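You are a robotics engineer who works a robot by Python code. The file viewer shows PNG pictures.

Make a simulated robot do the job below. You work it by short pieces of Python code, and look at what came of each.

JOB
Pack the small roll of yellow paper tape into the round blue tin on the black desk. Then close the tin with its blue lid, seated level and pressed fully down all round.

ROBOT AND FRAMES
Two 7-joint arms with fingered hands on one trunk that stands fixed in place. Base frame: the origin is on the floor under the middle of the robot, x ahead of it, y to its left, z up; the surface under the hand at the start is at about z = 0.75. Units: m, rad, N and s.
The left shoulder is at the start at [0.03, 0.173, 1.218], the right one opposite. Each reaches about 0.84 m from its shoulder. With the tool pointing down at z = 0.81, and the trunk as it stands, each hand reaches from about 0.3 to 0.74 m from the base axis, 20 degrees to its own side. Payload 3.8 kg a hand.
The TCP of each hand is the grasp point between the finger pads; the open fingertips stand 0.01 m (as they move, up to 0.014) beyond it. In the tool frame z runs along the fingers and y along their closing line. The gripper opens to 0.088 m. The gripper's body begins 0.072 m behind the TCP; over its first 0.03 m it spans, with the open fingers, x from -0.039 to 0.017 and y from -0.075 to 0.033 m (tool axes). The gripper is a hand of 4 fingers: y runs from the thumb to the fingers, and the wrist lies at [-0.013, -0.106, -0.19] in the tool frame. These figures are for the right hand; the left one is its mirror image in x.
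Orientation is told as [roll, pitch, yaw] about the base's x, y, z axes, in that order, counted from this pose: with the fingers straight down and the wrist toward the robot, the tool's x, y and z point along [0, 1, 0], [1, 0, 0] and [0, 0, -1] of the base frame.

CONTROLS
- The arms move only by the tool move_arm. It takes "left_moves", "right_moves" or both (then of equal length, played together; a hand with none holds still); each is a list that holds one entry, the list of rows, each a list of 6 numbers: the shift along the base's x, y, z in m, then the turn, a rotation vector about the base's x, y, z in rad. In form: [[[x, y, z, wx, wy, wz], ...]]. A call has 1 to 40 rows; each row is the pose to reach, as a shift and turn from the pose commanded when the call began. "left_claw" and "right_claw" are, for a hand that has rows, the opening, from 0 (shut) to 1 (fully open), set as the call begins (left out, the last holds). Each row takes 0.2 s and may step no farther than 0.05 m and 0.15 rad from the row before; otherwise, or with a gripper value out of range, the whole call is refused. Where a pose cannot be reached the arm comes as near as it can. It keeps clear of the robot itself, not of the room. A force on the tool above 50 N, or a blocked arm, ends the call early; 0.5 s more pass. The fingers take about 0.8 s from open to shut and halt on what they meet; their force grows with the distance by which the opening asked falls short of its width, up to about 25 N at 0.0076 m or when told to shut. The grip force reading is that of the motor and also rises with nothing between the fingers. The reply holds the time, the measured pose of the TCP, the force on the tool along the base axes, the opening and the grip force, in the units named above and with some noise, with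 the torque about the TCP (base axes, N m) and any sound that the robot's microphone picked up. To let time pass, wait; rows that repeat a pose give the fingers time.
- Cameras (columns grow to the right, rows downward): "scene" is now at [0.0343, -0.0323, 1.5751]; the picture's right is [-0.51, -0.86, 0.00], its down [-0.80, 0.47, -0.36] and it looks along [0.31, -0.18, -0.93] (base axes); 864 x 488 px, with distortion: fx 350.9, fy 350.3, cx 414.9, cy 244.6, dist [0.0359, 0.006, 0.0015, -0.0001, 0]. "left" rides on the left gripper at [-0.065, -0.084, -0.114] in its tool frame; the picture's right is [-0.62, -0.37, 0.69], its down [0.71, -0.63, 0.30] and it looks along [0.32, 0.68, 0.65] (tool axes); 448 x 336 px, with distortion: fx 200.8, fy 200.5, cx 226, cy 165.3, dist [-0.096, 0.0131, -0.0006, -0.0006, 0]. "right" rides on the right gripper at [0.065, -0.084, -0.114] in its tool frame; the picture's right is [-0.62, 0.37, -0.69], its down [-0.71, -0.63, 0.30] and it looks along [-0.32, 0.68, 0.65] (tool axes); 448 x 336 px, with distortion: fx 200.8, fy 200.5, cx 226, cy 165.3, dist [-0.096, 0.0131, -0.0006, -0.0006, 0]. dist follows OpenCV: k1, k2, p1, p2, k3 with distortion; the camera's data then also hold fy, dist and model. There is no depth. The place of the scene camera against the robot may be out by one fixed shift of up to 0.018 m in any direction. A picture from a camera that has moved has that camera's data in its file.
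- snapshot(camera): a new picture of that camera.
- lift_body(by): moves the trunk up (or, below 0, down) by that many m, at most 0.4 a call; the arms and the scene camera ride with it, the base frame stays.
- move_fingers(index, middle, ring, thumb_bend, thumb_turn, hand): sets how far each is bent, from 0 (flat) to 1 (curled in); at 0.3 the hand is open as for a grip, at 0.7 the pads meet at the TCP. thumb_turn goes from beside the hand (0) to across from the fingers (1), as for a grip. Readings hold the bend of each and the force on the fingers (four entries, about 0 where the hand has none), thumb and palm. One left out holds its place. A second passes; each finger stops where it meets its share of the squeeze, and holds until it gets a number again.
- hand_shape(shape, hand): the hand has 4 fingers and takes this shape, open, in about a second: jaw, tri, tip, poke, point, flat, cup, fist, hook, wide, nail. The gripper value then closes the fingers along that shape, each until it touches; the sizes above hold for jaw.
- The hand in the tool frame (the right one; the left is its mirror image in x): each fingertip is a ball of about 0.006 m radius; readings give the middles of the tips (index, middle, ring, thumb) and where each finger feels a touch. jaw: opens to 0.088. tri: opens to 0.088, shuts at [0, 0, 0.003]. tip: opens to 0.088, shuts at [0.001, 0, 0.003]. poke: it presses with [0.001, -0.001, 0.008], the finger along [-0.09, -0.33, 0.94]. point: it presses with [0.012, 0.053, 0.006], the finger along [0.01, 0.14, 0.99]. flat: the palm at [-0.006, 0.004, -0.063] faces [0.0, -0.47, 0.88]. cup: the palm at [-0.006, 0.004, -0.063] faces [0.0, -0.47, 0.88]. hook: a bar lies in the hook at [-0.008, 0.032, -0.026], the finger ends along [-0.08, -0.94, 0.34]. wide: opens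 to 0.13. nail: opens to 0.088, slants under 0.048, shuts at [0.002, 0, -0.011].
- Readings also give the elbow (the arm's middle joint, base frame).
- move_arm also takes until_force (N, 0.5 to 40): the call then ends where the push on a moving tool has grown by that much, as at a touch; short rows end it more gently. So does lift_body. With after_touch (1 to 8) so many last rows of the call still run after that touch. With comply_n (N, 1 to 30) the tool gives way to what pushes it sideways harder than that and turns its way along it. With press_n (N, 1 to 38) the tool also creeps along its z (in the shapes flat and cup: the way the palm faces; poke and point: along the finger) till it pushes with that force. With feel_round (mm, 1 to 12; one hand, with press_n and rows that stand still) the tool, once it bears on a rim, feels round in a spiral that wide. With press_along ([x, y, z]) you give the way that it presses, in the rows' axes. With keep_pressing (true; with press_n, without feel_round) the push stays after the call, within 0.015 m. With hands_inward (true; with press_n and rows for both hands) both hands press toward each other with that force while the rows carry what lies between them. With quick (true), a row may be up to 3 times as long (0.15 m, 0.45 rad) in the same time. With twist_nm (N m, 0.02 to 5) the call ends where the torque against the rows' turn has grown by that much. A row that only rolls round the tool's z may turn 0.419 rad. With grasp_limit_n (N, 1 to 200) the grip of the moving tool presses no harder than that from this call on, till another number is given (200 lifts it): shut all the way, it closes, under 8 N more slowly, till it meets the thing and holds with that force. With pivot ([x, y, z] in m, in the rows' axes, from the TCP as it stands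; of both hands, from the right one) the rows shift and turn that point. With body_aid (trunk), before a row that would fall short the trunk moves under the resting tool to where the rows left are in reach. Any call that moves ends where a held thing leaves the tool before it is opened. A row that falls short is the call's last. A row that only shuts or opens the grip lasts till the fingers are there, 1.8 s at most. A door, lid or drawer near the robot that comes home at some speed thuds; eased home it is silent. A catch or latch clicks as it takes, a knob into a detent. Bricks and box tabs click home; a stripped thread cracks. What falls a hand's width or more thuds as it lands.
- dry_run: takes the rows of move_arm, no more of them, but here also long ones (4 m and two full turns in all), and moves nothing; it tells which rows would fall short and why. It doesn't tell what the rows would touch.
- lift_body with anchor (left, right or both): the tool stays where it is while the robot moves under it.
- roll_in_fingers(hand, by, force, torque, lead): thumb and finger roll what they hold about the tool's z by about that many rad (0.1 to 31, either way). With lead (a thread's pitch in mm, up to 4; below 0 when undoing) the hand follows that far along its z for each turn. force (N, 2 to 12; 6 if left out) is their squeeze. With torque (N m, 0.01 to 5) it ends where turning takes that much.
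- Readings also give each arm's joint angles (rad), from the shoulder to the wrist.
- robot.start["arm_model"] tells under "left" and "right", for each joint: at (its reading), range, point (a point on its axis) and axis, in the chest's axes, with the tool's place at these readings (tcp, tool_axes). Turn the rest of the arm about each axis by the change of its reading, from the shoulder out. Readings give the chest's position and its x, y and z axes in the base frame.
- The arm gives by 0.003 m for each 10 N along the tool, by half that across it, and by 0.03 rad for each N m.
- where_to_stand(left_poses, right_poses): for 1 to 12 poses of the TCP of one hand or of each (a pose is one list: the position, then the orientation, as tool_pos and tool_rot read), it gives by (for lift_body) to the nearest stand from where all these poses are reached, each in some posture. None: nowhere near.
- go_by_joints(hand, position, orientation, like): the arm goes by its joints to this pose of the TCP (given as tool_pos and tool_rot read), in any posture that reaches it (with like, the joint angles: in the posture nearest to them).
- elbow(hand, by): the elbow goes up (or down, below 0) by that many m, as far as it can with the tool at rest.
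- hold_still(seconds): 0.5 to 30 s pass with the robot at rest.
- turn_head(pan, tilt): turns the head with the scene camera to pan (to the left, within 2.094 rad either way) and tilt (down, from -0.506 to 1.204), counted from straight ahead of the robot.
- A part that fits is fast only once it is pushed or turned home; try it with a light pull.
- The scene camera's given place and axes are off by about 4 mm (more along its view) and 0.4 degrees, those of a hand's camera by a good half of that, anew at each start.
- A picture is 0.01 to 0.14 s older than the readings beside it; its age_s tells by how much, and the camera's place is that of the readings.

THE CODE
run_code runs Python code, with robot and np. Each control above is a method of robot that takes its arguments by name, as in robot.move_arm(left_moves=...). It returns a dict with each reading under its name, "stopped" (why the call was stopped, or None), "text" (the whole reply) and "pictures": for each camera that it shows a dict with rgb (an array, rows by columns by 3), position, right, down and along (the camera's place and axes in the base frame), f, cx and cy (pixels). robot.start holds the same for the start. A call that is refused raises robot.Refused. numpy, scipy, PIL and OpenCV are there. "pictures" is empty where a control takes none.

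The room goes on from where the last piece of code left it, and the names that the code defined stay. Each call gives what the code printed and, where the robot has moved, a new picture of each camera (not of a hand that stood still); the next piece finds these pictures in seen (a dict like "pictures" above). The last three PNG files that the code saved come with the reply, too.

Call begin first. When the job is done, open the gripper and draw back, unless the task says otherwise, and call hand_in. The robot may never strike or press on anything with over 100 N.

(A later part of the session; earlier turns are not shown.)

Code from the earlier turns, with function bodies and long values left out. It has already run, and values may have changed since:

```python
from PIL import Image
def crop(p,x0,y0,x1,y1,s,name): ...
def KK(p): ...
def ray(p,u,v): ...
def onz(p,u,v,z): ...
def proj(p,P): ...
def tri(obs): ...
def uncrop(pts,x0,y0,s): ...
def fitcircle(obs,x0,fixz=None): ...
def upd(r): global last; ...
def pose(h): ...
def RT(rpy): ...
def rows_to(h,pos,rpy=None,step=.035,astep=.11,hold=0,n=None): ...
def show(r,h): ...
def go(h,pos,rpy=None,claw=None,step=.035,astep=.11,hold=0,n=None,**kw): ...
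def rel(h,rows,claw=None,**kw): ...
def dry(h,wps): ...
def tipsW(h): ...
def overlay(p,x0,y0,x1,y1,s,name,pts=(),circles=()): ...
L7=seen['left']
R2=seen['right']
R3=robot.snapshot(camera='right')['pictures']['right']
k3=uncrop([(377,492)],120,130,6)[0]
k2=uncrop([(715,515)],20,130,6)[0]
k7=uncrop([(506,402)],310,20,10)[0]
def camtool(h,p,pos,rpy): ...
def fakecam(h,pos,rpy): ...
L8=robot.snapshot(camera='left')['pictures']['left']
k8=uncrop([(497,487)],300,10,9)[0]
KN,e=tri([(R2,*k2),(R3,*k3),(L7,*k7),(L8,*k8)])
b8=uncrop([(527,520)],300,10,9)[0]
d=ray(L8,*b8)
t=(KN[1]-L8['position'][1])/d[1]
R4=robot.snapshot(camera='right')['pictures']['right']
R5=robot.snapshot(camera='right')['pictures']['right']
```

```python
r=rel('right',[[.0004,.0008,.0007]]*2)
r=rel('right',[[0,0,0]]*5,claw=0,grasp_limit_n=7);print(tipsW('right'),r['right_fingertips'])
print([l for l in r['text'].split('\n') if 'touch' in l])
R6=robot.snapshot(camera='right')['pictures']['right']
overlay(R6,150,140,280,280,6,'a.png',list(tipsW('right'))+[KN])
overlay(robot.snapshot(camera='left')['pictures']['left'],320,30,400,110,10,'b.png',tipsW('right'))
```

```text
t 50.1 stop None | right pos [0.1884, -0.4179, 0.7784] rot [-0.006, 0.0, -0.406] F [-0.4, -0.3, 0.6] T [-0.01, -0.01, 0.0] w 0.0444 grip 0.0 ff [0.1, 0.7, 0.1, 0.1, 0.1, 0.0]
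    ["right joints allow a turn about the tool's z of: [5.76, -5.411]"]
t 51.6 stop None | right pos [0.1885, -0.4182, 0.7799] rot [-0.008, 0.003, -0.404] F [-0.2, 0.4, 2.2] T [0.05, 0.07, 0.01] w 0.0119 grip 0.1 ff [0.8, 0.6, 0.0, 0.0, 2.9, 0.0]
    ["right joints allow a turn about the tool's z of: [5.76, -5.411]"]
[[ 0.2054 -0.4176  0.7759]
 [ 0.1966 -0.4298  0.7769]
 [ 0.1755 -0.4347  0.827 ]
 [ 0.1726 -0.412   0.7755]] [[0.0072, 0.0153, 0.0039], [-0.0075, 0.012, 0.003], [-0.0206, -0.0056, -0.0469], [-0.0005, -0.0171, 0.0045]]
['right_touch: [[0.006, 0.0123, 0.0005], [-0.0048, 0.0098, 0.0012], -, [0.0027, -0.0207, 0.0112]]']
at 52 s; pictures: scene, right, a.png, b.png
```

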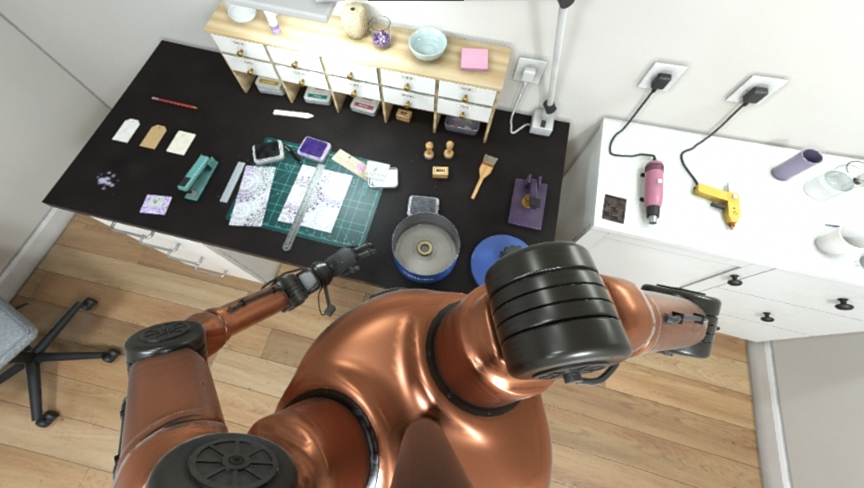

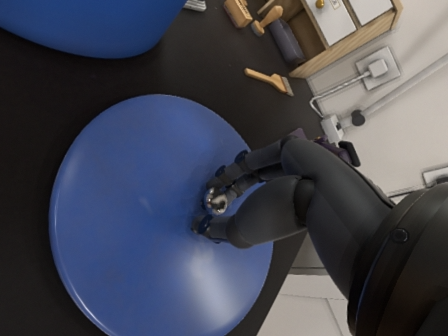

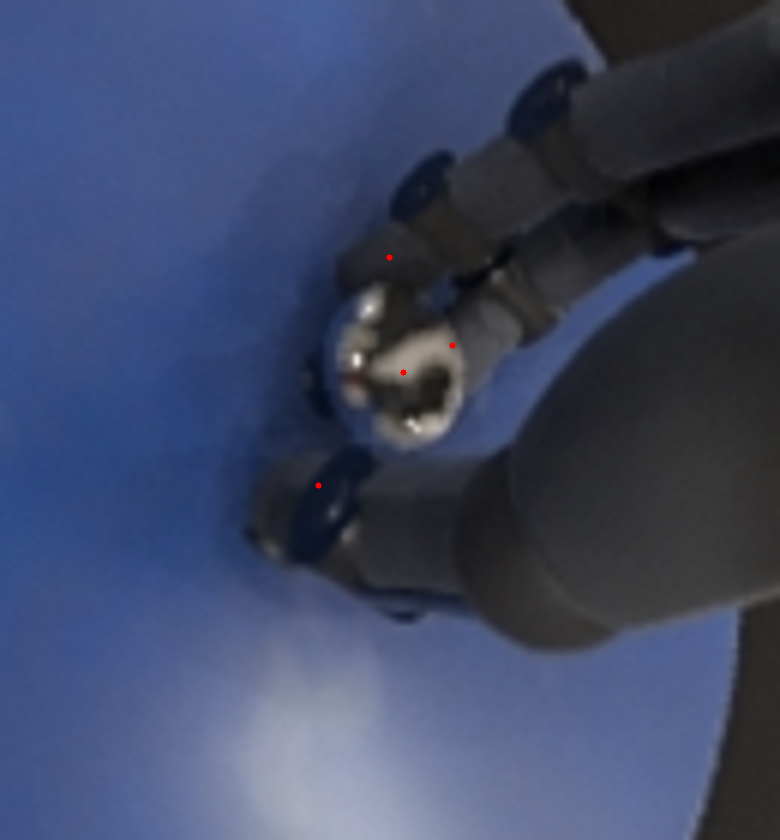

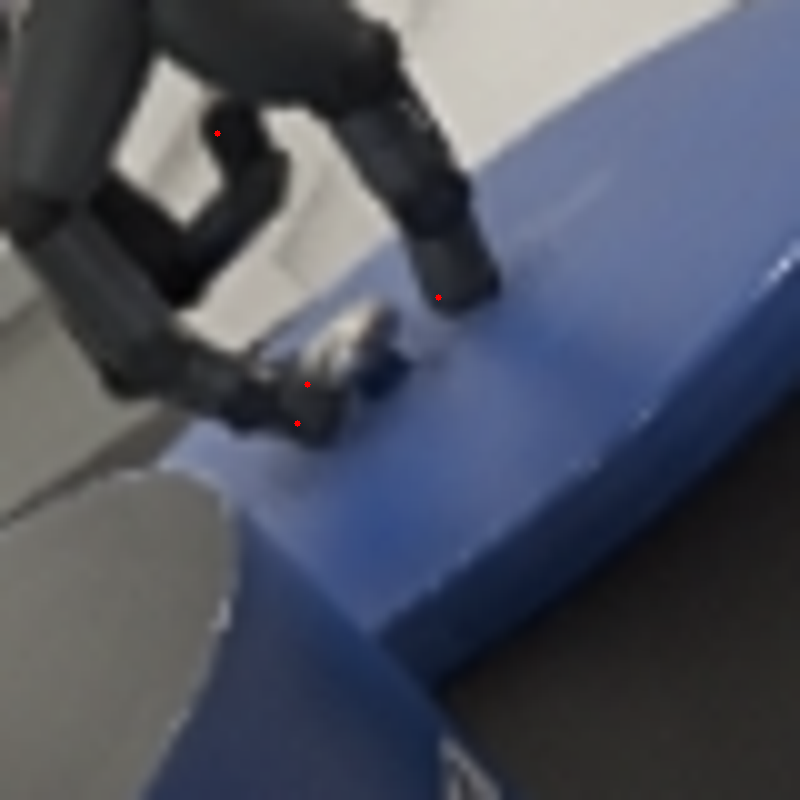

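```python
def touch(r,h='right'): print([l for l in r['text'].split('\n') if l.startswith(h+'_touch')], r[h+'_fingertips'])
r=rel('right',[[0,0,.001]]*5,claw=0,grasp_limit_n=12);touch(r)
r=upd(robot.hold_still(seconds=1));show(r,'right');touch(r)
R6=robot.snapshot(camera='right')['pictures']['right']
overlay(R6,150,140,280,280,6,'a.png',list(tipsW('right'))+[KN])
overlay(robot.snapshot(camera='left')['pictures']['left'],320,30,400,110,10,'b.png',tipsW('right'))
```

```text
t 53.0 stop None | right pos [0.189, -0.4185, 0.7794] rot [-0.006, 0.004, -0.405] F [-0.9, -0.6, -0.2] T [0.06, 0.05, 0.02] w 0.0088 grip 12.0 ff [10.4, 4.5, 0.0, 0.0, 15.3, 0.0]
    ["right joints allow a turn about the tool's z of: [5.76, -5.411]"]
['right_touch: [[0.0066, 0.0142, 0.0012], [-0.0061, 0.0112, -0.0006], -, [0.001, -0.0079, 0.0032]]'] [[0.0072, 0.0144, 0.0023], [-0.0069, 0.0112, 0.0026], [-0.021, -0.0061, -0.0526], [0.0001, -0.0095, 0.0033]]
t 54.0 stop None | right pos [0.1888, -0.4177, 0.779] rot [-0.006, 0.004, -0.405] F [-0.2, -0.6, 0.9] T [0.03, 0.02, -0.01] w 0.0089 grip 11.8 ff [10.7, 4.1, 0.0, 0.0, 16.0, 0.0]
['right_touch: [[0.007, 0.0141, 0.0023], [-0.0063, 0.0097, -0.0001], -, [0.0014, -0.0081, 0.003]]'] [[0.0072, 0.0144, 0.0023], [-0.0084, 0.01, 0.0027], [-0.0208, -0.0042, -0.0551], [0.0001, -0.0095, 0.0033]]
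at 54 s; pictures: scene, a.png, b.png
```

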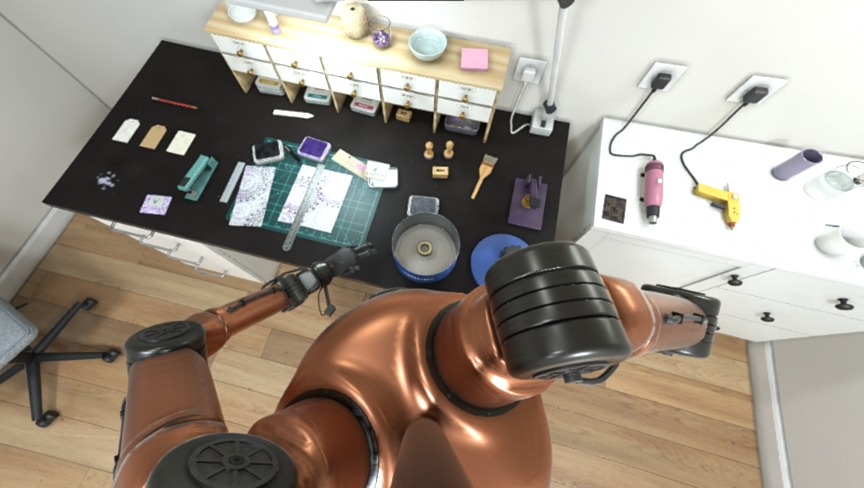

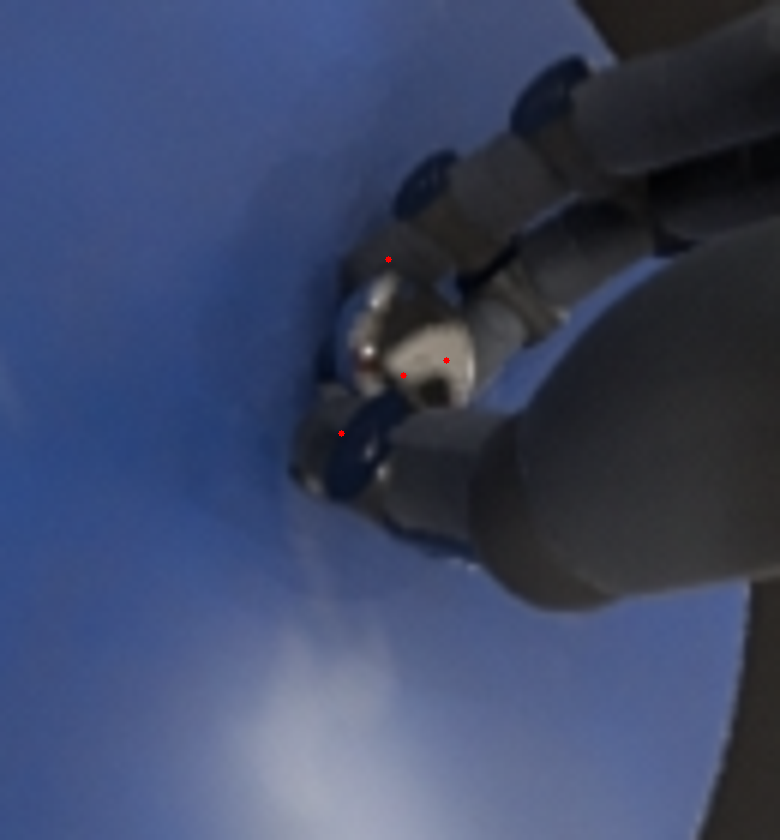

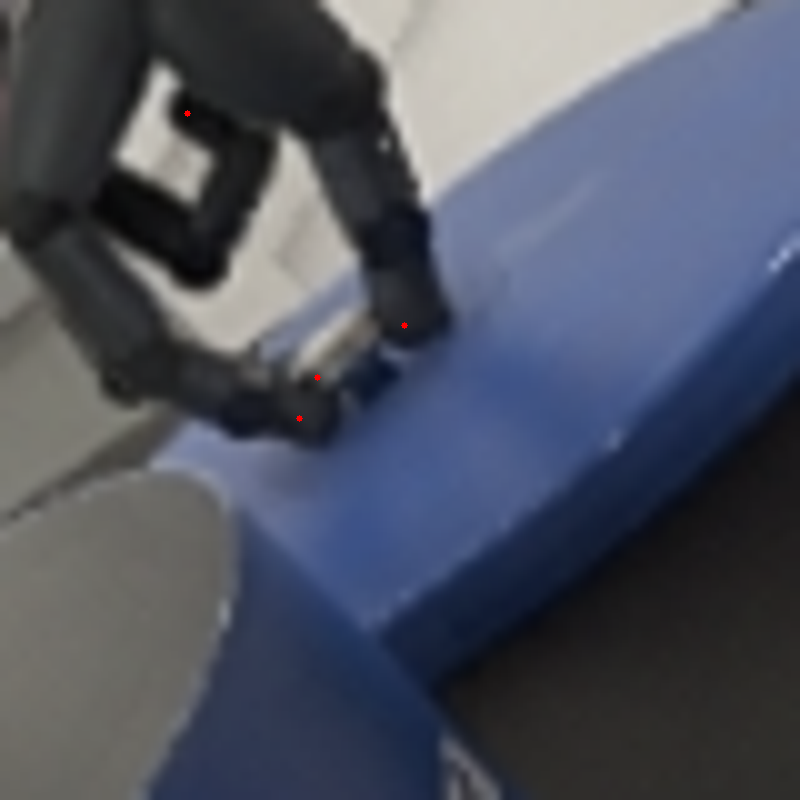

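```python
L9=robot.snapshot(camera='left')['pictures']['left'];pose6=pose('right')
r=rel('right',[[0,0,.003*i] for i in range(1,6)]+[[0,0,.015]]*4);touch(r)
R7=robot.snapshot(camera='right')['pictures']['right']
L10=robot.snapshot(camera='left')['pictures']['left']
Image.fromarray(np.hstack([R6['rgb'],R7['rgb']])).resize((1792,672),Image.BICUBIC).save('a.png')
overlay(L10,300,0,430,120,8,'b.png',tipsW('right'))
```

```text
t 55.9 stop None | right pos [0.1909, -0.4173, 0.7924] rot [-0.007, 0.002, -0.404] F [-0.2, 0.2, -1.5] T [0.03, -0.01, 0.02] w 0.0081 grip 12.3 ff [14.6, 2.7, 0.0, 0.0, 12.6, 0.0]
    ["right joints allow a turn about the tool's z of: [5.76, -5.411]"]
['right_touch: [[0.0074, 0.0138, 0.0035], [-0.006, 0.0097, 0.0012], -, [0.0001, -0.0071, 0.0013]]'] [[0.0083, 0.0139, 0.0042], [-0.0081, 0.0088, 0.0024], [-0.0208, -0.0042, -0.0551], [0.0002, -0.0076, 0.0019]]
at 56 s; pictures: scene, right, a.png, b.png
```

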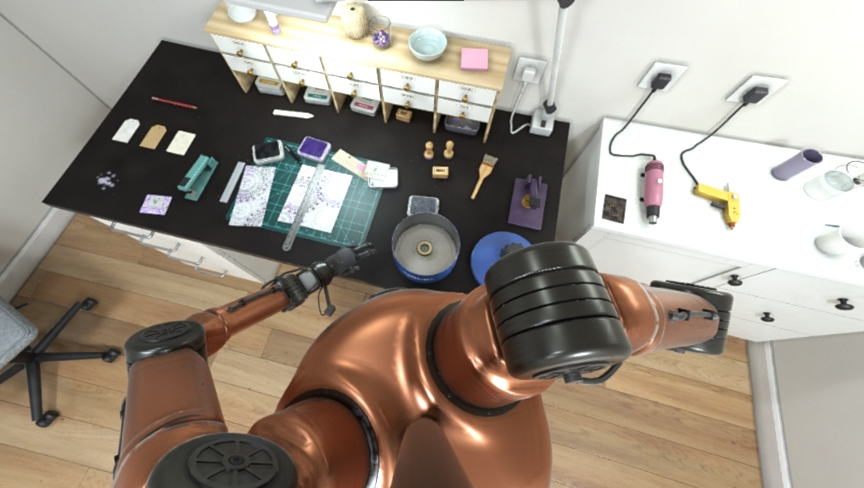

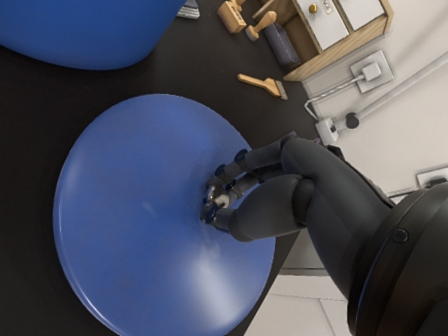

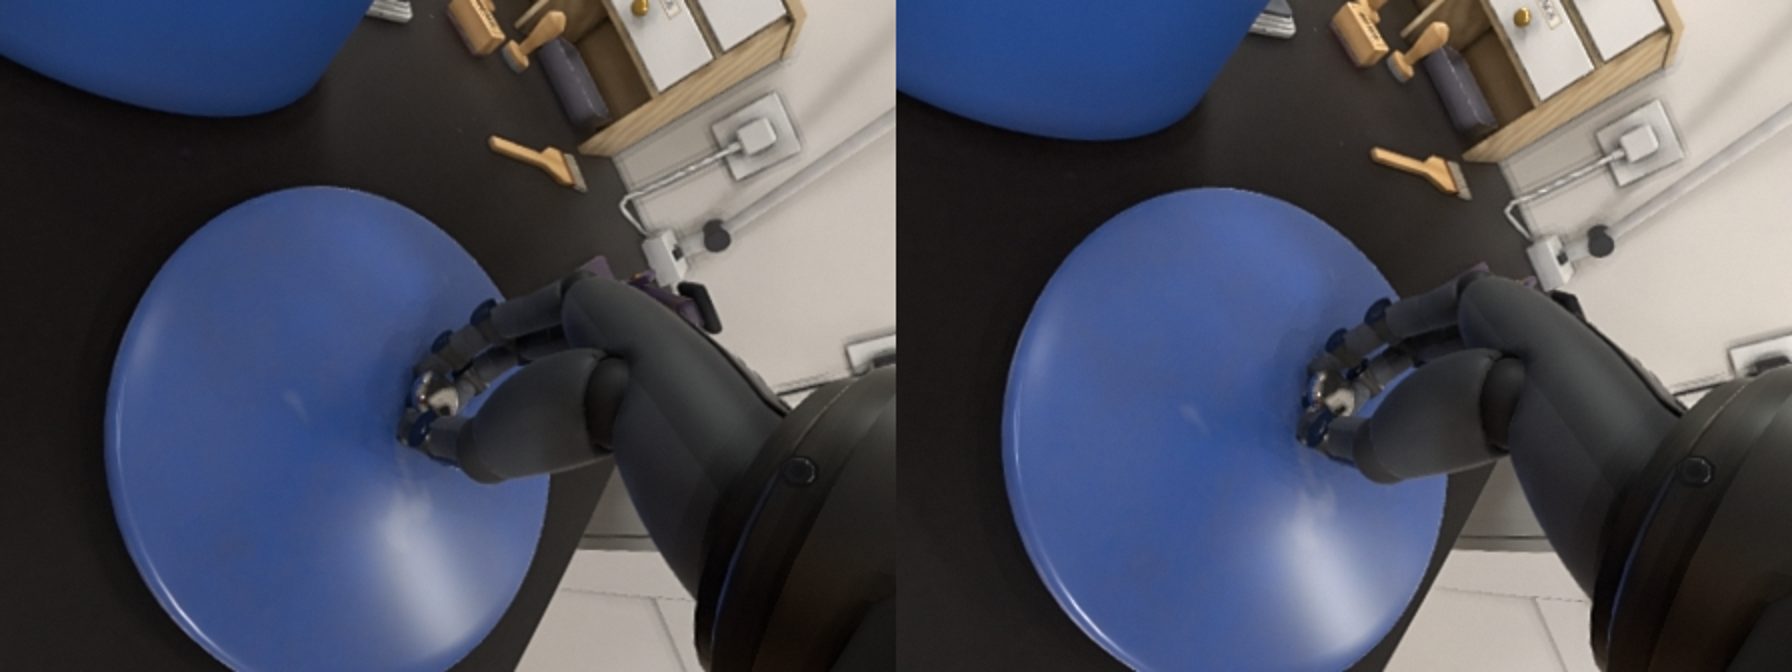

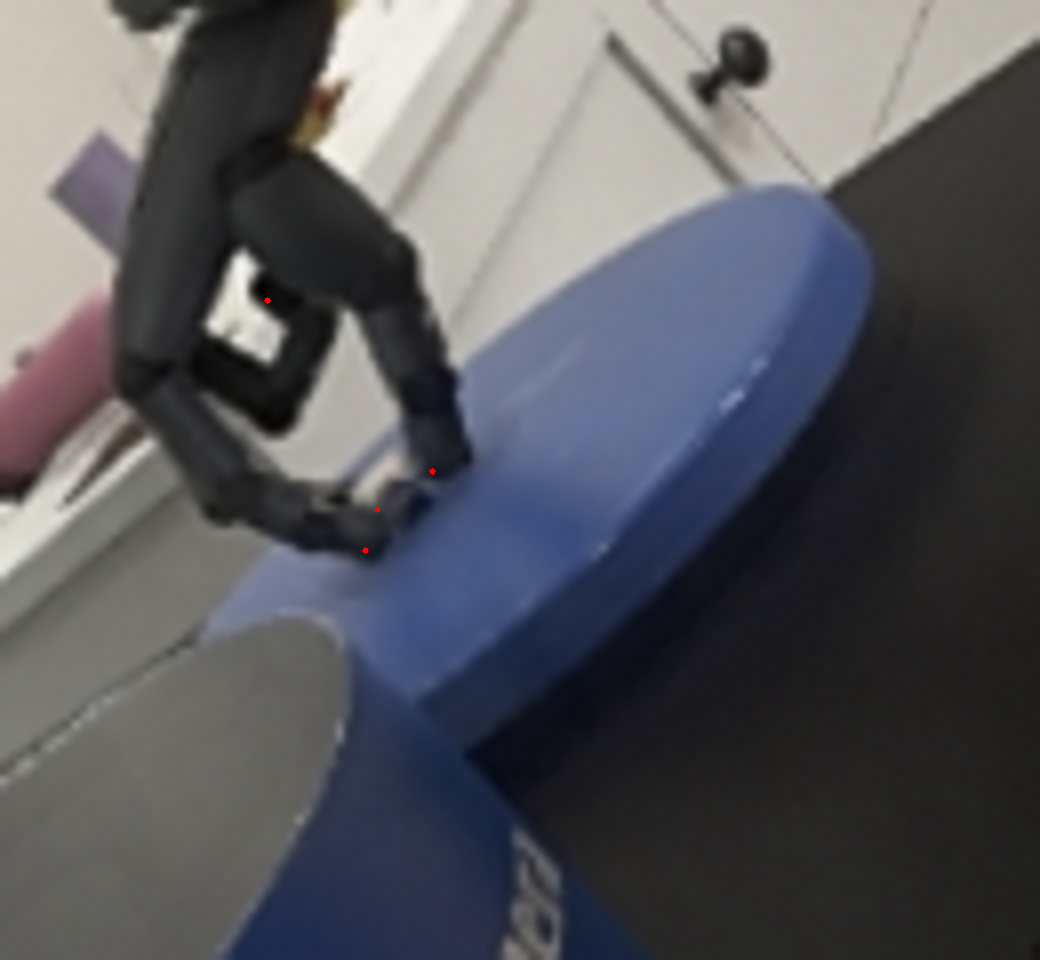

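```python
r=upd(robot.hold_still(seconds=3));show(r,'right');touch(r)
R8=robot.snapshot(camera='right')['pictures']['right']
d=np.abs(R8['rgb'].astype(int)-R7['rgb'].astype(int)).clip(0,63).astype(np.uint8)*4
Image.fromarray(np.hstack([R8['rgb'],d])).resize((1792,672),Image.BICUBIC).save('a.png')
```

```text
t 58.9 stop None | right pos [0.1909, -0.4173, 0.7924] rot [-0.007, 0.002, -0.404] F [0.6, 0.1, -1.4] T [0.0, -0.01, -0.01] w 0.0075 grip 11.8 ff [16.4, 3.5, 0.1, 0.0, 16.1, 0.1]
['right_touch: [[0.0062, 0.0138, 0.0022], [-0.0063, 0.0099, 0.0006], -, [0.002, -0.0071, 0.0009]]'] [[0.0067, 0.0148, 0.0048], [-0.0082, 0.0071, 0.0022], [-0.0208, -0.0042, -0.0551], [0.0001, -0.0088, 0.0028]]
at 59 s; pictures: scene, a.png
```

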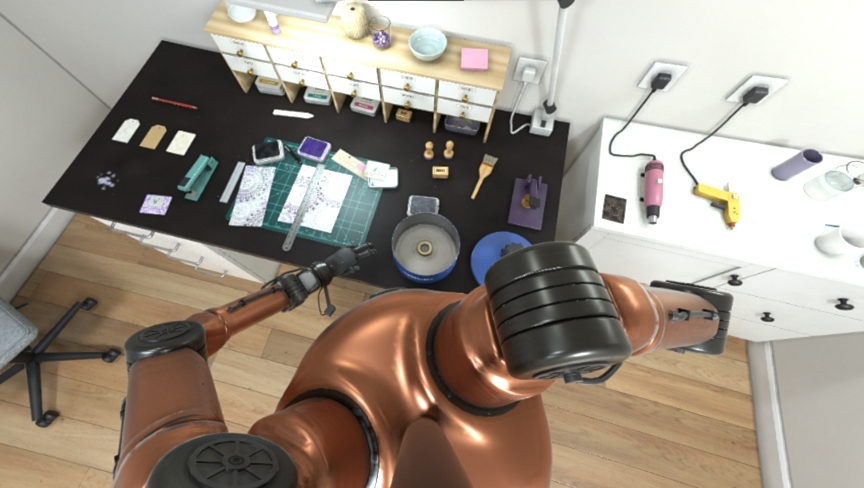

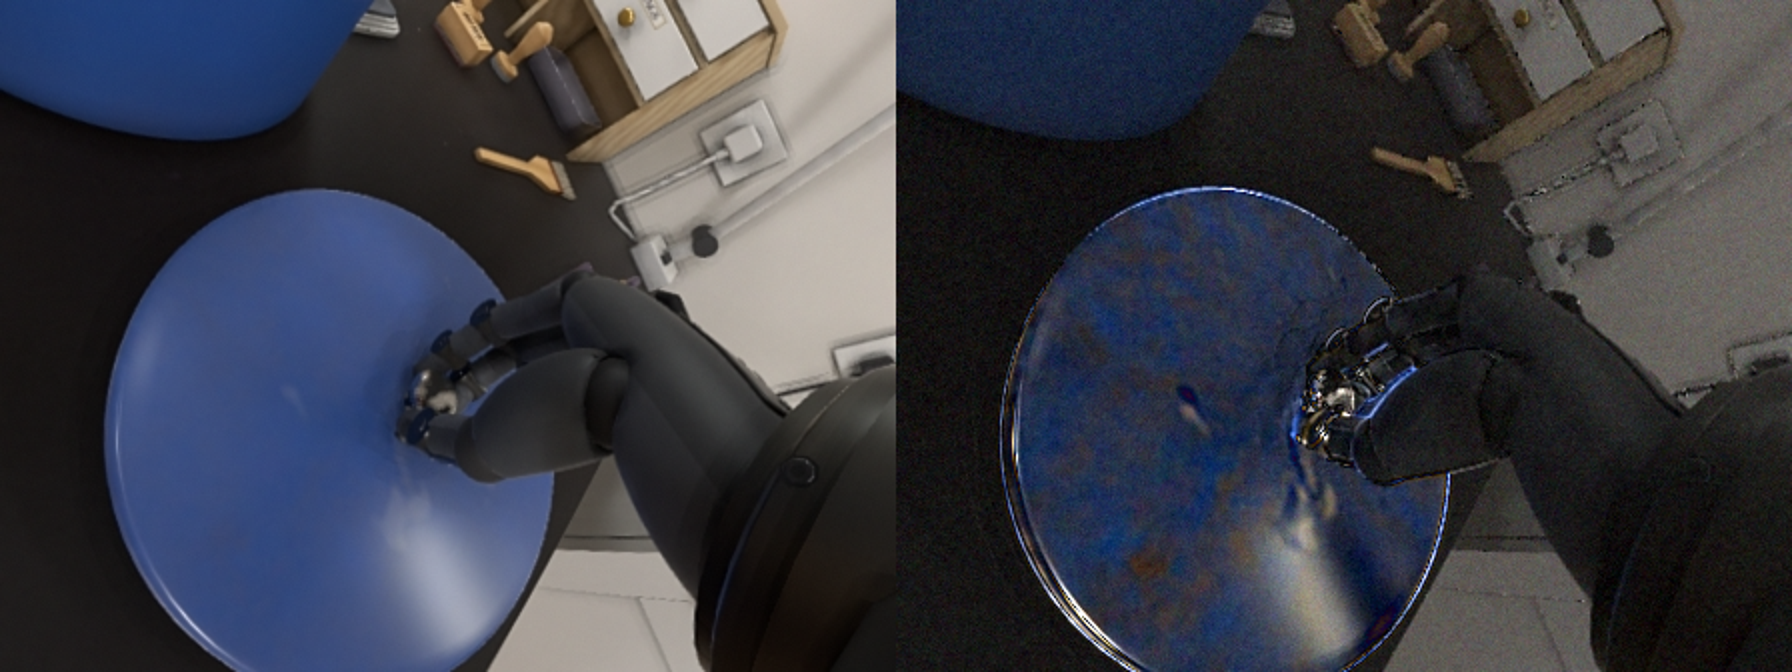

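```python
r=rel('right',[[0,0,-.002*i] for i in range(1,9)],until_force=2.5);touch(r)
r=rel('right',[[0,0,.001]]*4,claw=.45);touch(r)
R9=robot.snapshot(camera='right')['pictures']['right']
L11=robot.snapshot(camera='left')['pictures']['left']
overlay(R9,150,140,280,280,6,'a.png',list(tipsW('right'))+[KN])
overlay(L11,320,30,400,110,10,'b.png',list(tipsW('right'))+[KN])
```

```text
t 60.9 stop None | right pos [0.1889, -0.4178, 0.7787] rot [-0.006, 0.001, -0.407] F [0.6, -0.4, -0.4] T [0.09, -0.05, -0.01] w 0.0081 grip 12.0 ff [16.7, 5.3, 0.0, 0.0, 16.5, 0.0]
    ["right joints allow a turn about the tool's z of: [5.76, -5.411]"]
['right_touch: [[0.0072, 0.0135, 0.0031], [-0.0056, 0.0089, 0.0009], -, [0.0009, -0.0073, 0.0028]]'] [[0.0067, 0.0148, 0.0048], [-0.0077, 0.0085, 0.0019], [-0.0208, -0.0042, -0.0551], [0.0003, -0.0096, 0.0031]]
t 62.2 stop None | right pos [0.1899, -0.4166, 0.7806] rot [-0.006, 0.0, -0.403] F [-0.6, 0.4, -0.3] T [-0.01, 0.0, -0.01] w 0.0408 grip 0.1 ff [0.0, 0.0, 0.1, 0.0, 0.0, 0.0]
    ["right joints allow a turn about the tool's z of: [5.76, -5.411]"]
[] [[0.0086, 0.0269, 0.0022], [-0.0078, 0.0275, 0.0018], [-0.0213, -0.0065, -0.047], [0.0001, -0.0268, 0.0023]]
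at 62 s; pictures: scene, right, a.png, b.png
```

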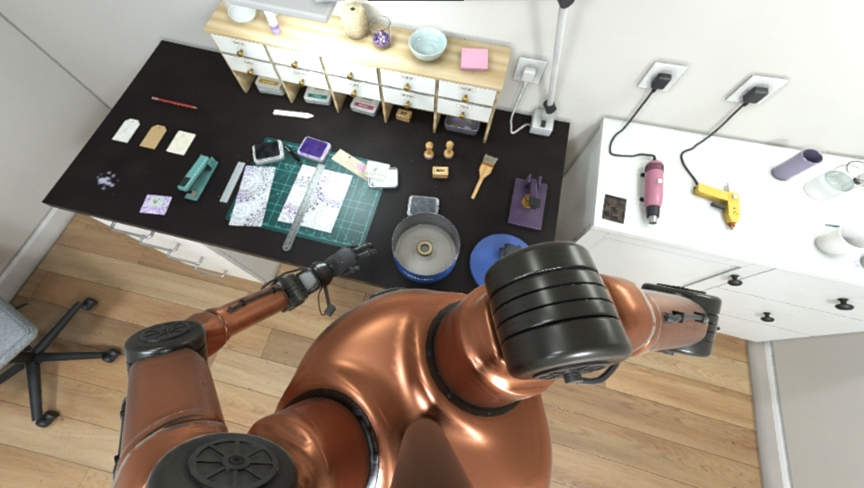

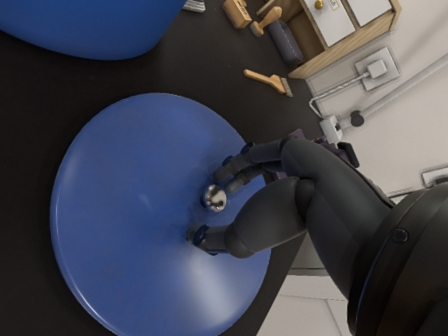

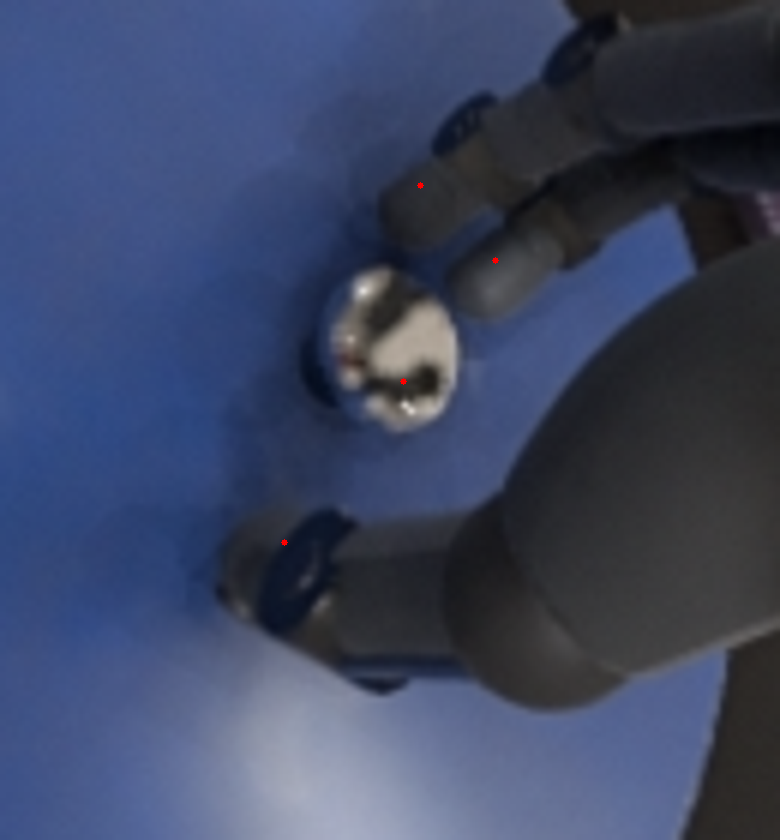

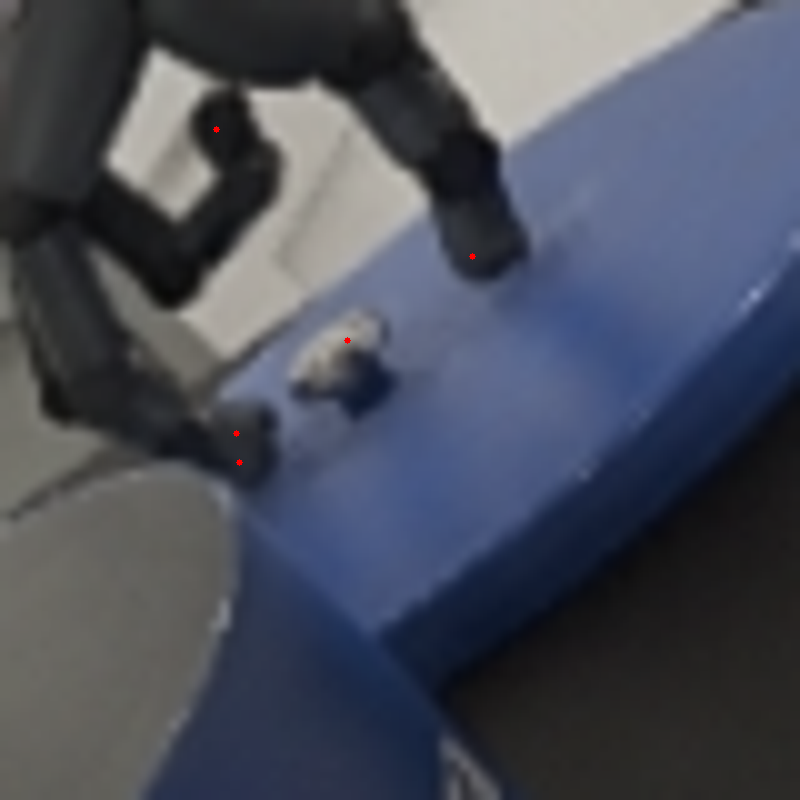

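```python
r=rel('right',[[.003,.002,0]]*3);touch(r)
R10=robot.snapshot(camera='right')['pictures']['right']
overlay(R10,150,140,280,280,6,'a.png',list(tipsW('right')))
```

```text
t 62.9 stop None | right pos [0.1933, -0.415, 0.7799] rot [-0.006, 0.002, -0.403] F [0.8, 0.3, 0.6] T [0.01, 0.01, -0.02] w 0.0404 grip 0.0 ff [0.1, 0.0, 0.0, 0.1, 0.0, 0.0]
    ["right joints allow a turn about the tool's z of: [5.76, -5.411]"]
[] [[0.0082, 0.026, 0.0027], [-0.0083, 0.0253, 0.0045], [-0.0213, -0.0065, -0.047], [0.0001, -0.0268, 0.0023]]
at 63 s; pictures: scene, a.png
```

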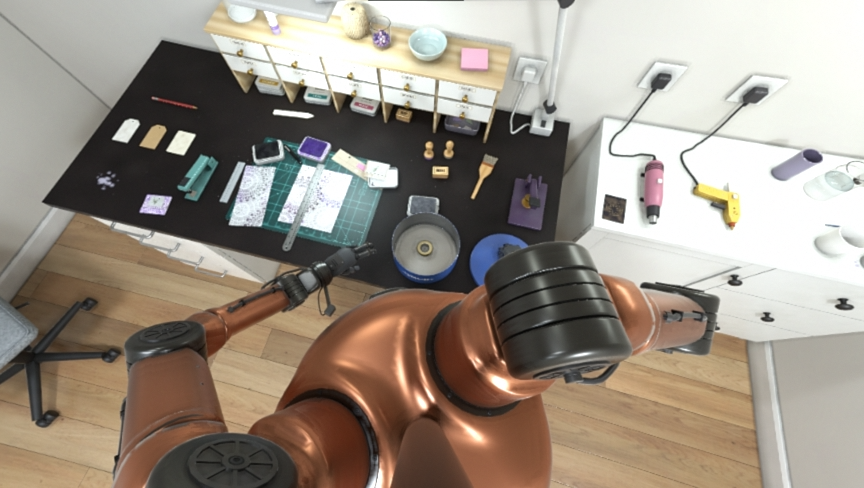

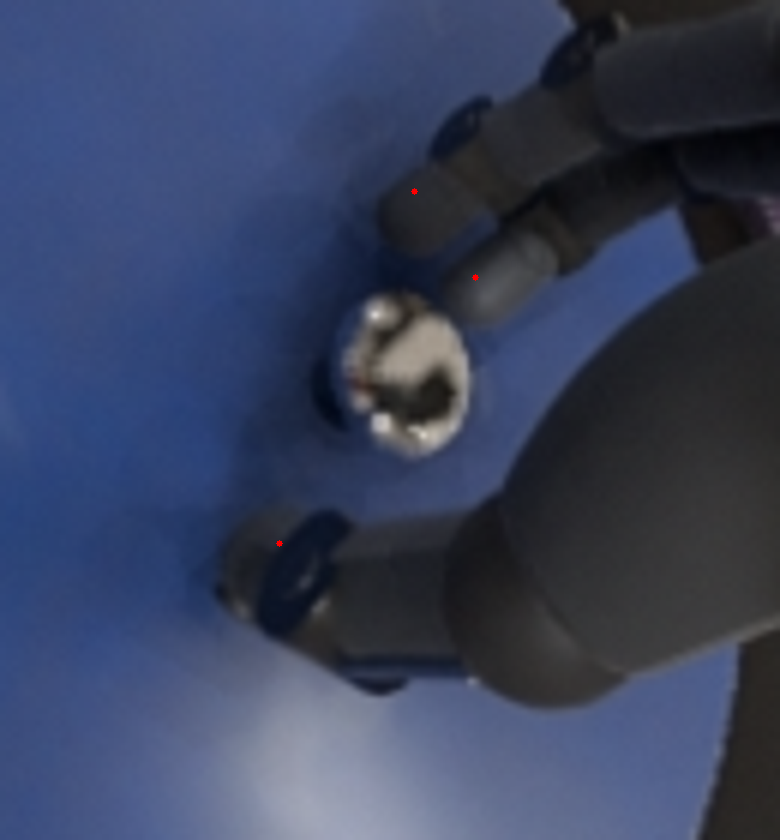

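```python
r=rel('right',[[.0006,.0015,.0003]]*3)
R10=robot.snapshot(camera='right')['pictures']['right']
overlay(R10,150,140,280,280,6,'a.png',list(tipsW('right')))
r=rel('right',[[0,0,0]]*5,claw=0,grasp_limit_n=9);touch(r)
r=upd(robot.hold_still(seconds=1));show(r,'right');touch(r)
R11=robot.snapshot(camera='right')['pictures']['right']
overlay(R11,150,140,280,280,6,'b.png',list(tipsW('right')))
```

```text
t 63.6 stop None | right pos [0.1937, -0.4138, 0.7828] rot [-0.006, 0.0, -0.403] F [0.3, -0.1, 0.1] T [-0.04, 0.01, -0.02] w 0.0404 grip 0.0 ff [0.0, 0.0, 0.0, 0.0, 0.0, 0.1]
    ["right joints allow a turn about the tool's z of: [5.76, -5.411]"]
t 66.0 stop None | right pos [0.1937, -0.4138, 0.7825] rot [-0.006, 0.002, -0.403] F [-0.3, 0.7, 0.0] T [-0.03, -0.01, 0.02] w 0.0144 grip 7.3 ff [2.2, 3.0, 0.0, 0.0, 4.3, 0.0]
    ["right joints allow a turn about the tool's z of: [5.76, -5.411]"]
['right_touch: [[0.0052, 0.01, -0.001], [-0.0067, 0.0118, -0.0005], -, [-0.0015, -0.0079, -0.0006]]'] [[0.0066, 0.0105, 0.0033], [-0.0077, 0.0128, 0.0032], [-0.0208, -0.0059, -0.0526], [0.0008, -0.0119, 0.0024]]
t 67.0 stop None | right pos [0.1937, -0.4139, 0.7825] rot [-0.006, 0.002, -0.403] F [-0.2, -0.1, 0.0] T [-0.01, -0.02, 0.01] w 0.012 grip 8.6 ff [3.5, 3.5, 0.0, 0.0, 5.9, 0.0]
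['right_touch: [[0.0051, 0.01, 0.0009], [-0.0059, 0.0098, -0.0003], -, [-0.0009, -0.0082, -0.0008]]'] [[0.007, 0.0099, 0.0031], [-0.0077, 0.0128, 0.0032], [-0.021, -0.0034, -0.0549], [0.0008, -0.0119, 0.0024]]
at 67 s; pictures: scene, right, a.png, b.png
```

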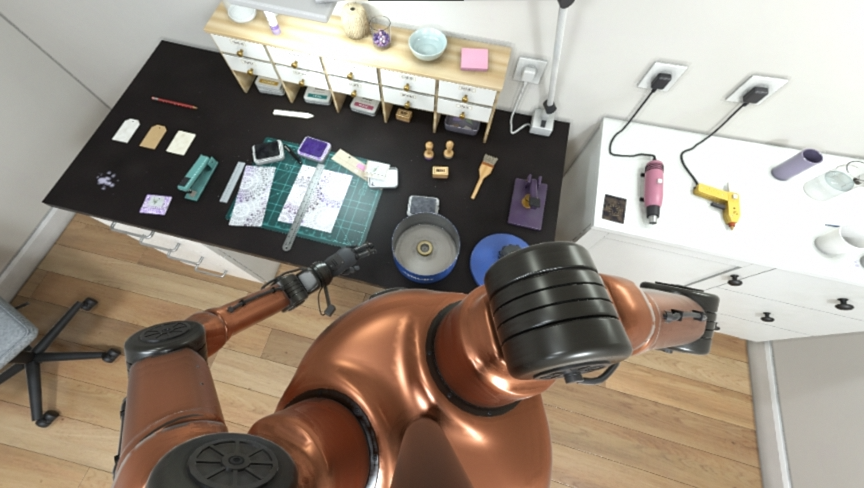

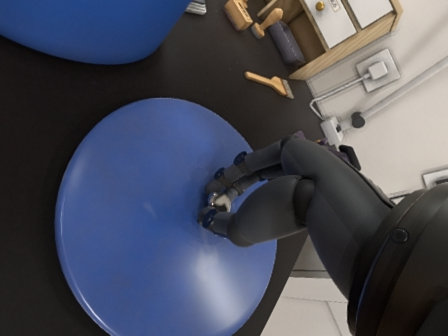

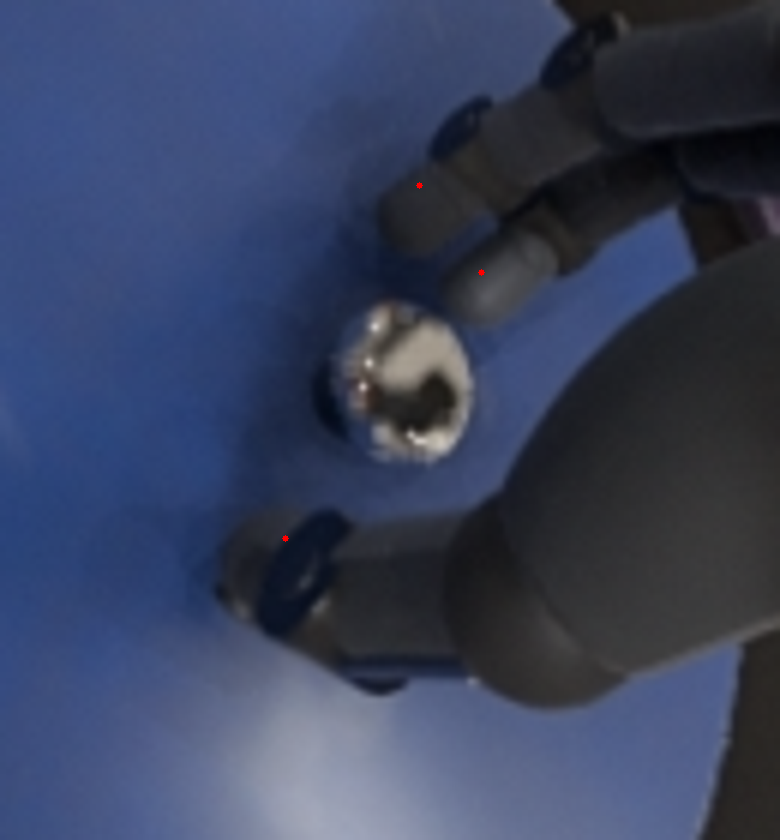

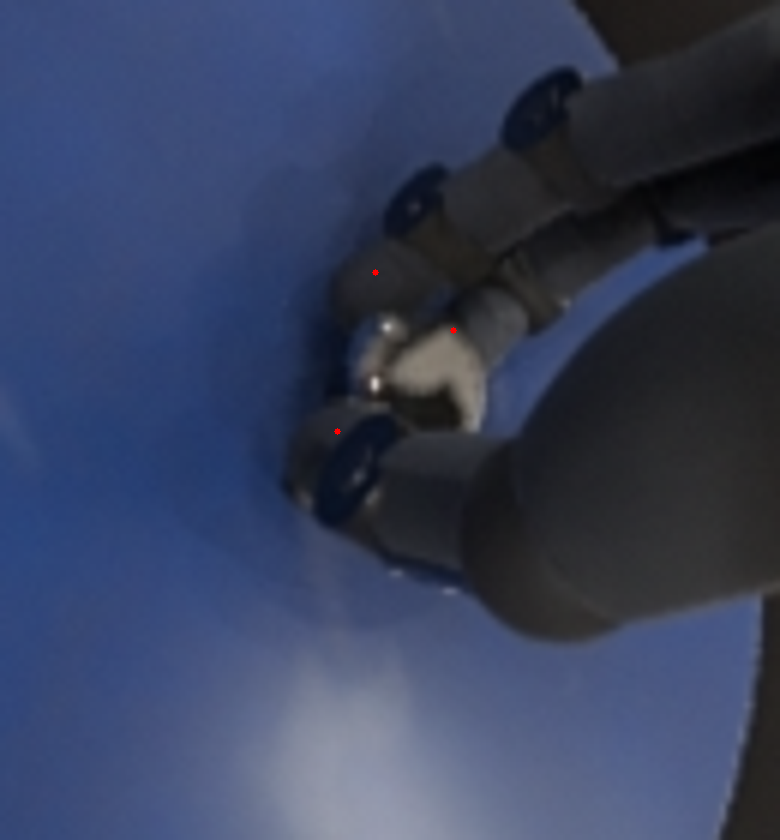

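```python
r=rel('right',[[0,0,.003*i] for i in range(1,6)]+[[0,0,.015]]*4);touch(r)
R12=robot.snapshot(camera='right')['pictures']['right']
r=upd(robot.hold_still(seconds=3));show(r,'right');touch(r)
R13=robot.snapshot(camera='right')['pictures']['right']
L12=robot.snapshot(camera='left')['pictures']['left']
def diff(A,B,name):
    a=A['rgb'].astype(float);b=B['rgb'].astype(float);b*=a.mean()/b.mean()
    d=(np.abs(a-b).clip(0,63)*4).astype(np.uint8)
    Image.fromarray(np.hstack([A['rgb'],d])).resize((1792,672),Image.BICUBIC).save(name)
diff(R13,R12,'a.png')
overlay(L12,300,0,430,120,8,'b.png',tipsW('right'))
```

```text
t 68.9 stop None | right pos [0.1923, -0.4147, 0.7959] rot [-0.006, 0.002, -0.403] F [-0.1, -0.3, -1.1] T [0.01, 0.0, 0.03] w 0.0139 grip 8.9 ff [4.1, 4.5, 0.1, 0.1, 7.4, 0.0]
    ["right joints allow a turn about the tool's z of: [5.76, -5.411]"]
['right_touch: [[0.0043, 0.0102, 0.0018], [-0.0057, 0.0094, -0.0001], -, [-0.0007, -0.0086, -0.0009]]'] [[0.007, 0.0099, 0.0031], [-0.0072, 0.0125, 0.0033], [-0.021, -0.0034, -0.0549], [0.0008, -0.0111, 0.0016]]
t 71.9 stop None | right pos [0.1922, -0.4147, 0.7958] rot [-0.006, 0.002, -0.403] F [0.0, 0.2, -0.8] T [0.04, -0.01, 0.0] w 0.0134 grip 8.4 ff [5.1, 5.3, 0.0, 0.0, 6.5, 0.0]
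['right_touch: [[0.0056, 0.0098, 0.0014], [-0.0063, 0.0105, 0.001], -, [0.0004, -0.0087, -0.0028]]'] [[0.007, 0.0099, 0.0031], [-0.0067, 0.0121, 0.0031], [-0.021, -0.0034, -0.0549], [0.001, -0.0108, 0.0022]]
at 72 s; pictures: scene, right, a.png, b.png
```

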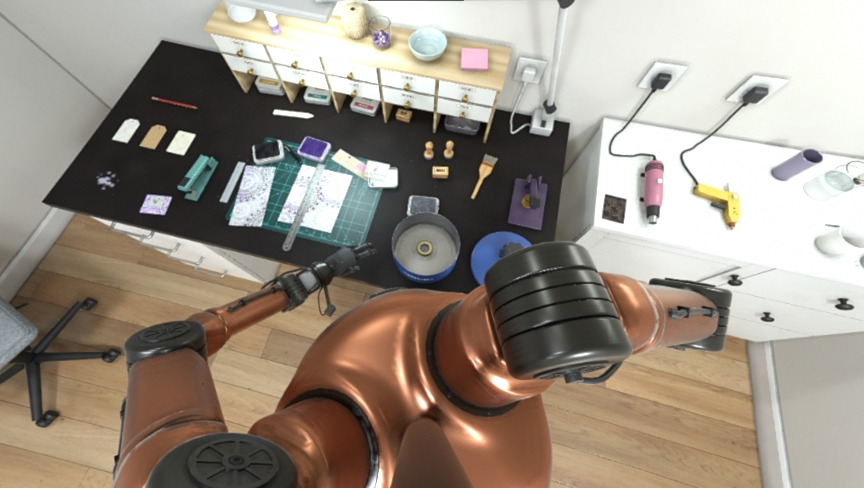

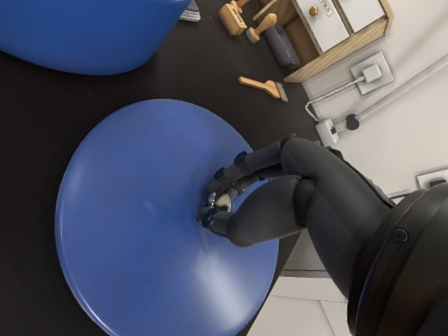

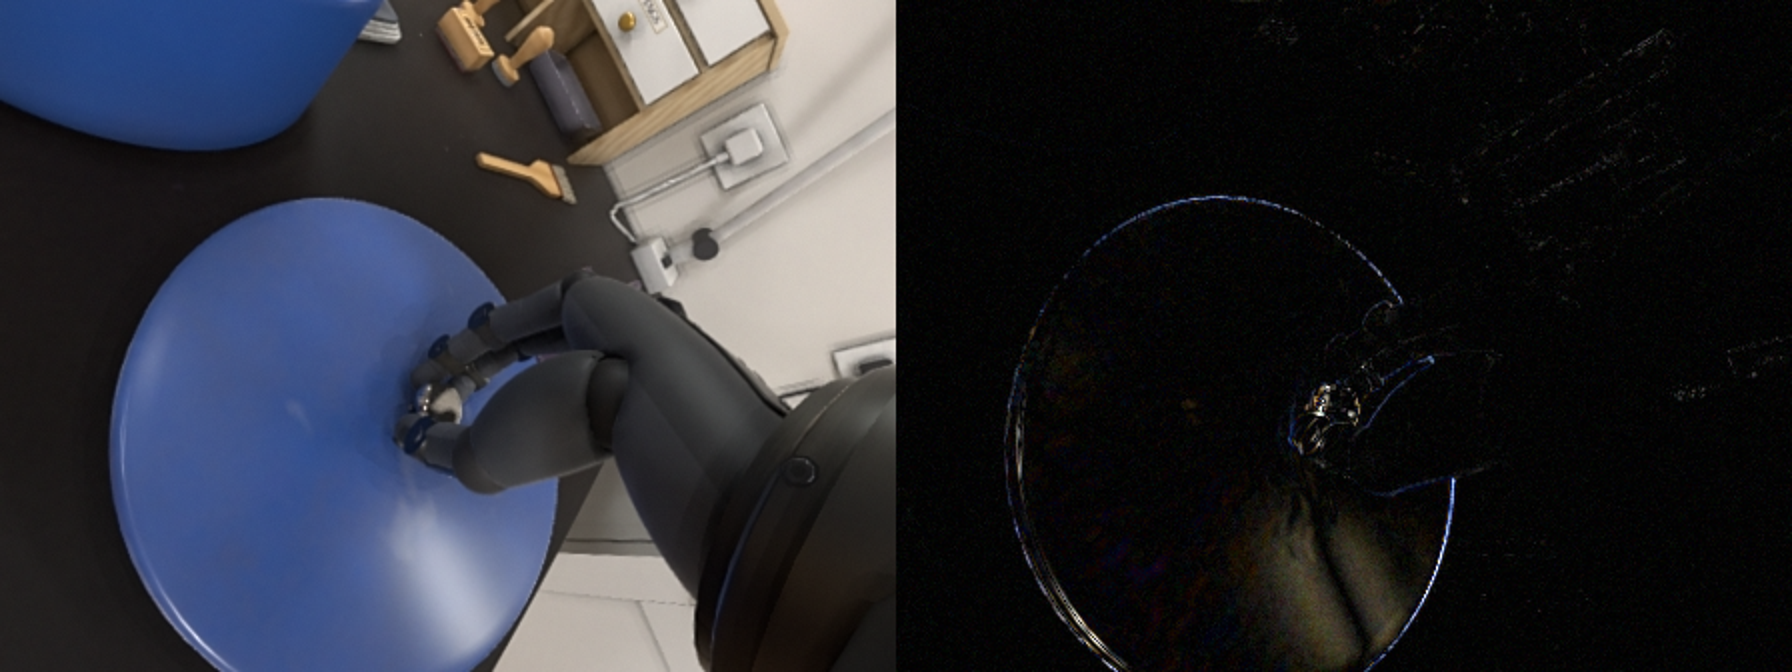

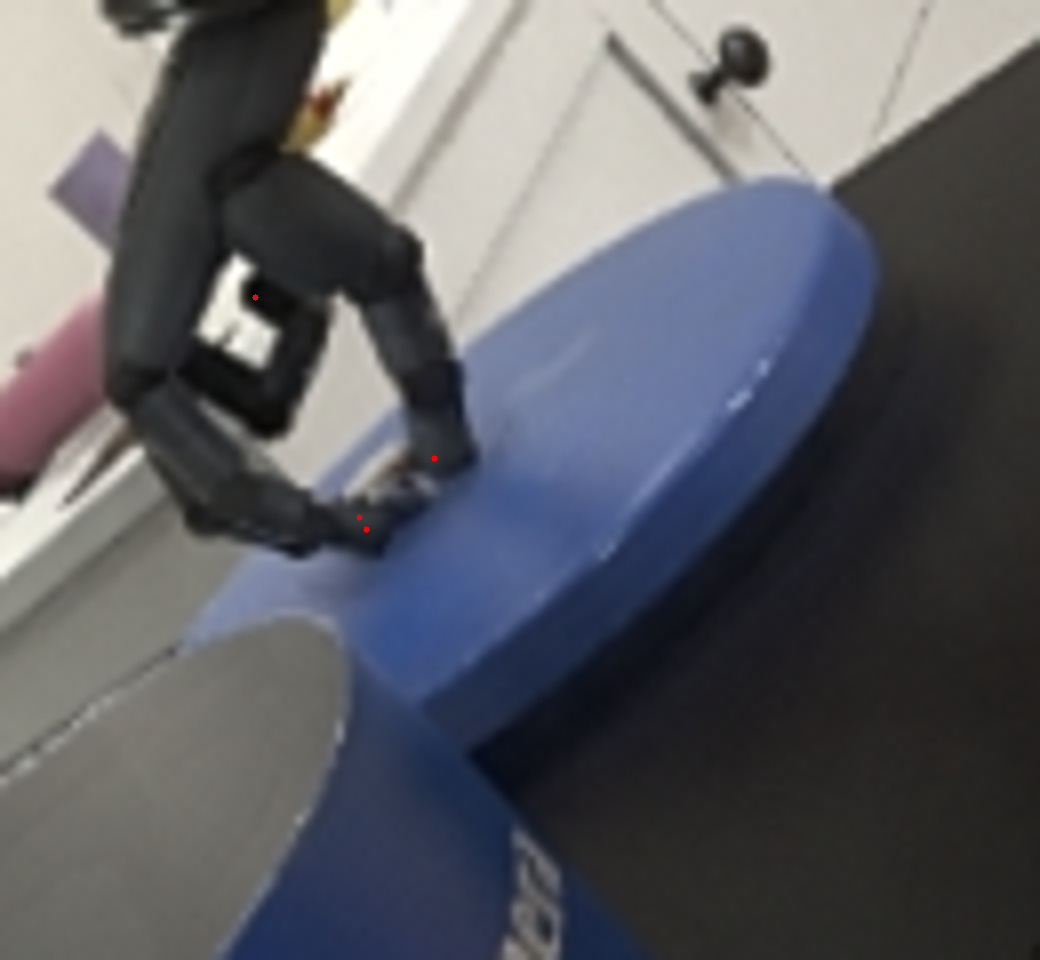

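```python
r=go('right',[.195,-.412,.895],[0,0,-.4],step=.01,hold=2);touch(r)
R14=robot.snapshot(camera='right')['pictures']['right'];pose14=pose('right')
L13=robot.snapshot(camera='left')['pictures']['left']
overlay(L13,230,0,420,230,5,'a.png',[],[(.3485,-.235,.837,.098),(.3485,-.235,.752,.098)])
overlay(R14,0,0,300,336,3.5,'b.png',[],[(.3485,-.235,.837,.098),(.3485,-.235,.752,.098)])
```

```text
t 74.4 stop None | right pos [0.1945, -0.412, 0.8942] rot [0.0, -0.001, -0.398] F [-0.7, 0.3, -1.1] T [0.0, -0.05, -0.04] w 0.0134 grip 9.0 ff [5.3, 5.4, 0.1, 0.0, 6.2, 0.0]
    ["right joints allow a turn about the tool's z of: [5.585, -5.411]"]
['right_touch: [[0.0043, 0.0097, 0.0019], [-0.0063, 0.0098, 0.0011], -, [0.0, -0.0082, -0.0026]]'] [[0.007, 0.0099, 0.0031], [-0.0067, 0.0121, 0.0031], [-0.021, -0.0034, -0.0549], [0.001, -0.0108, 0.0022]]
at 74 s; pictures: scene, right, a.png, b.png
```

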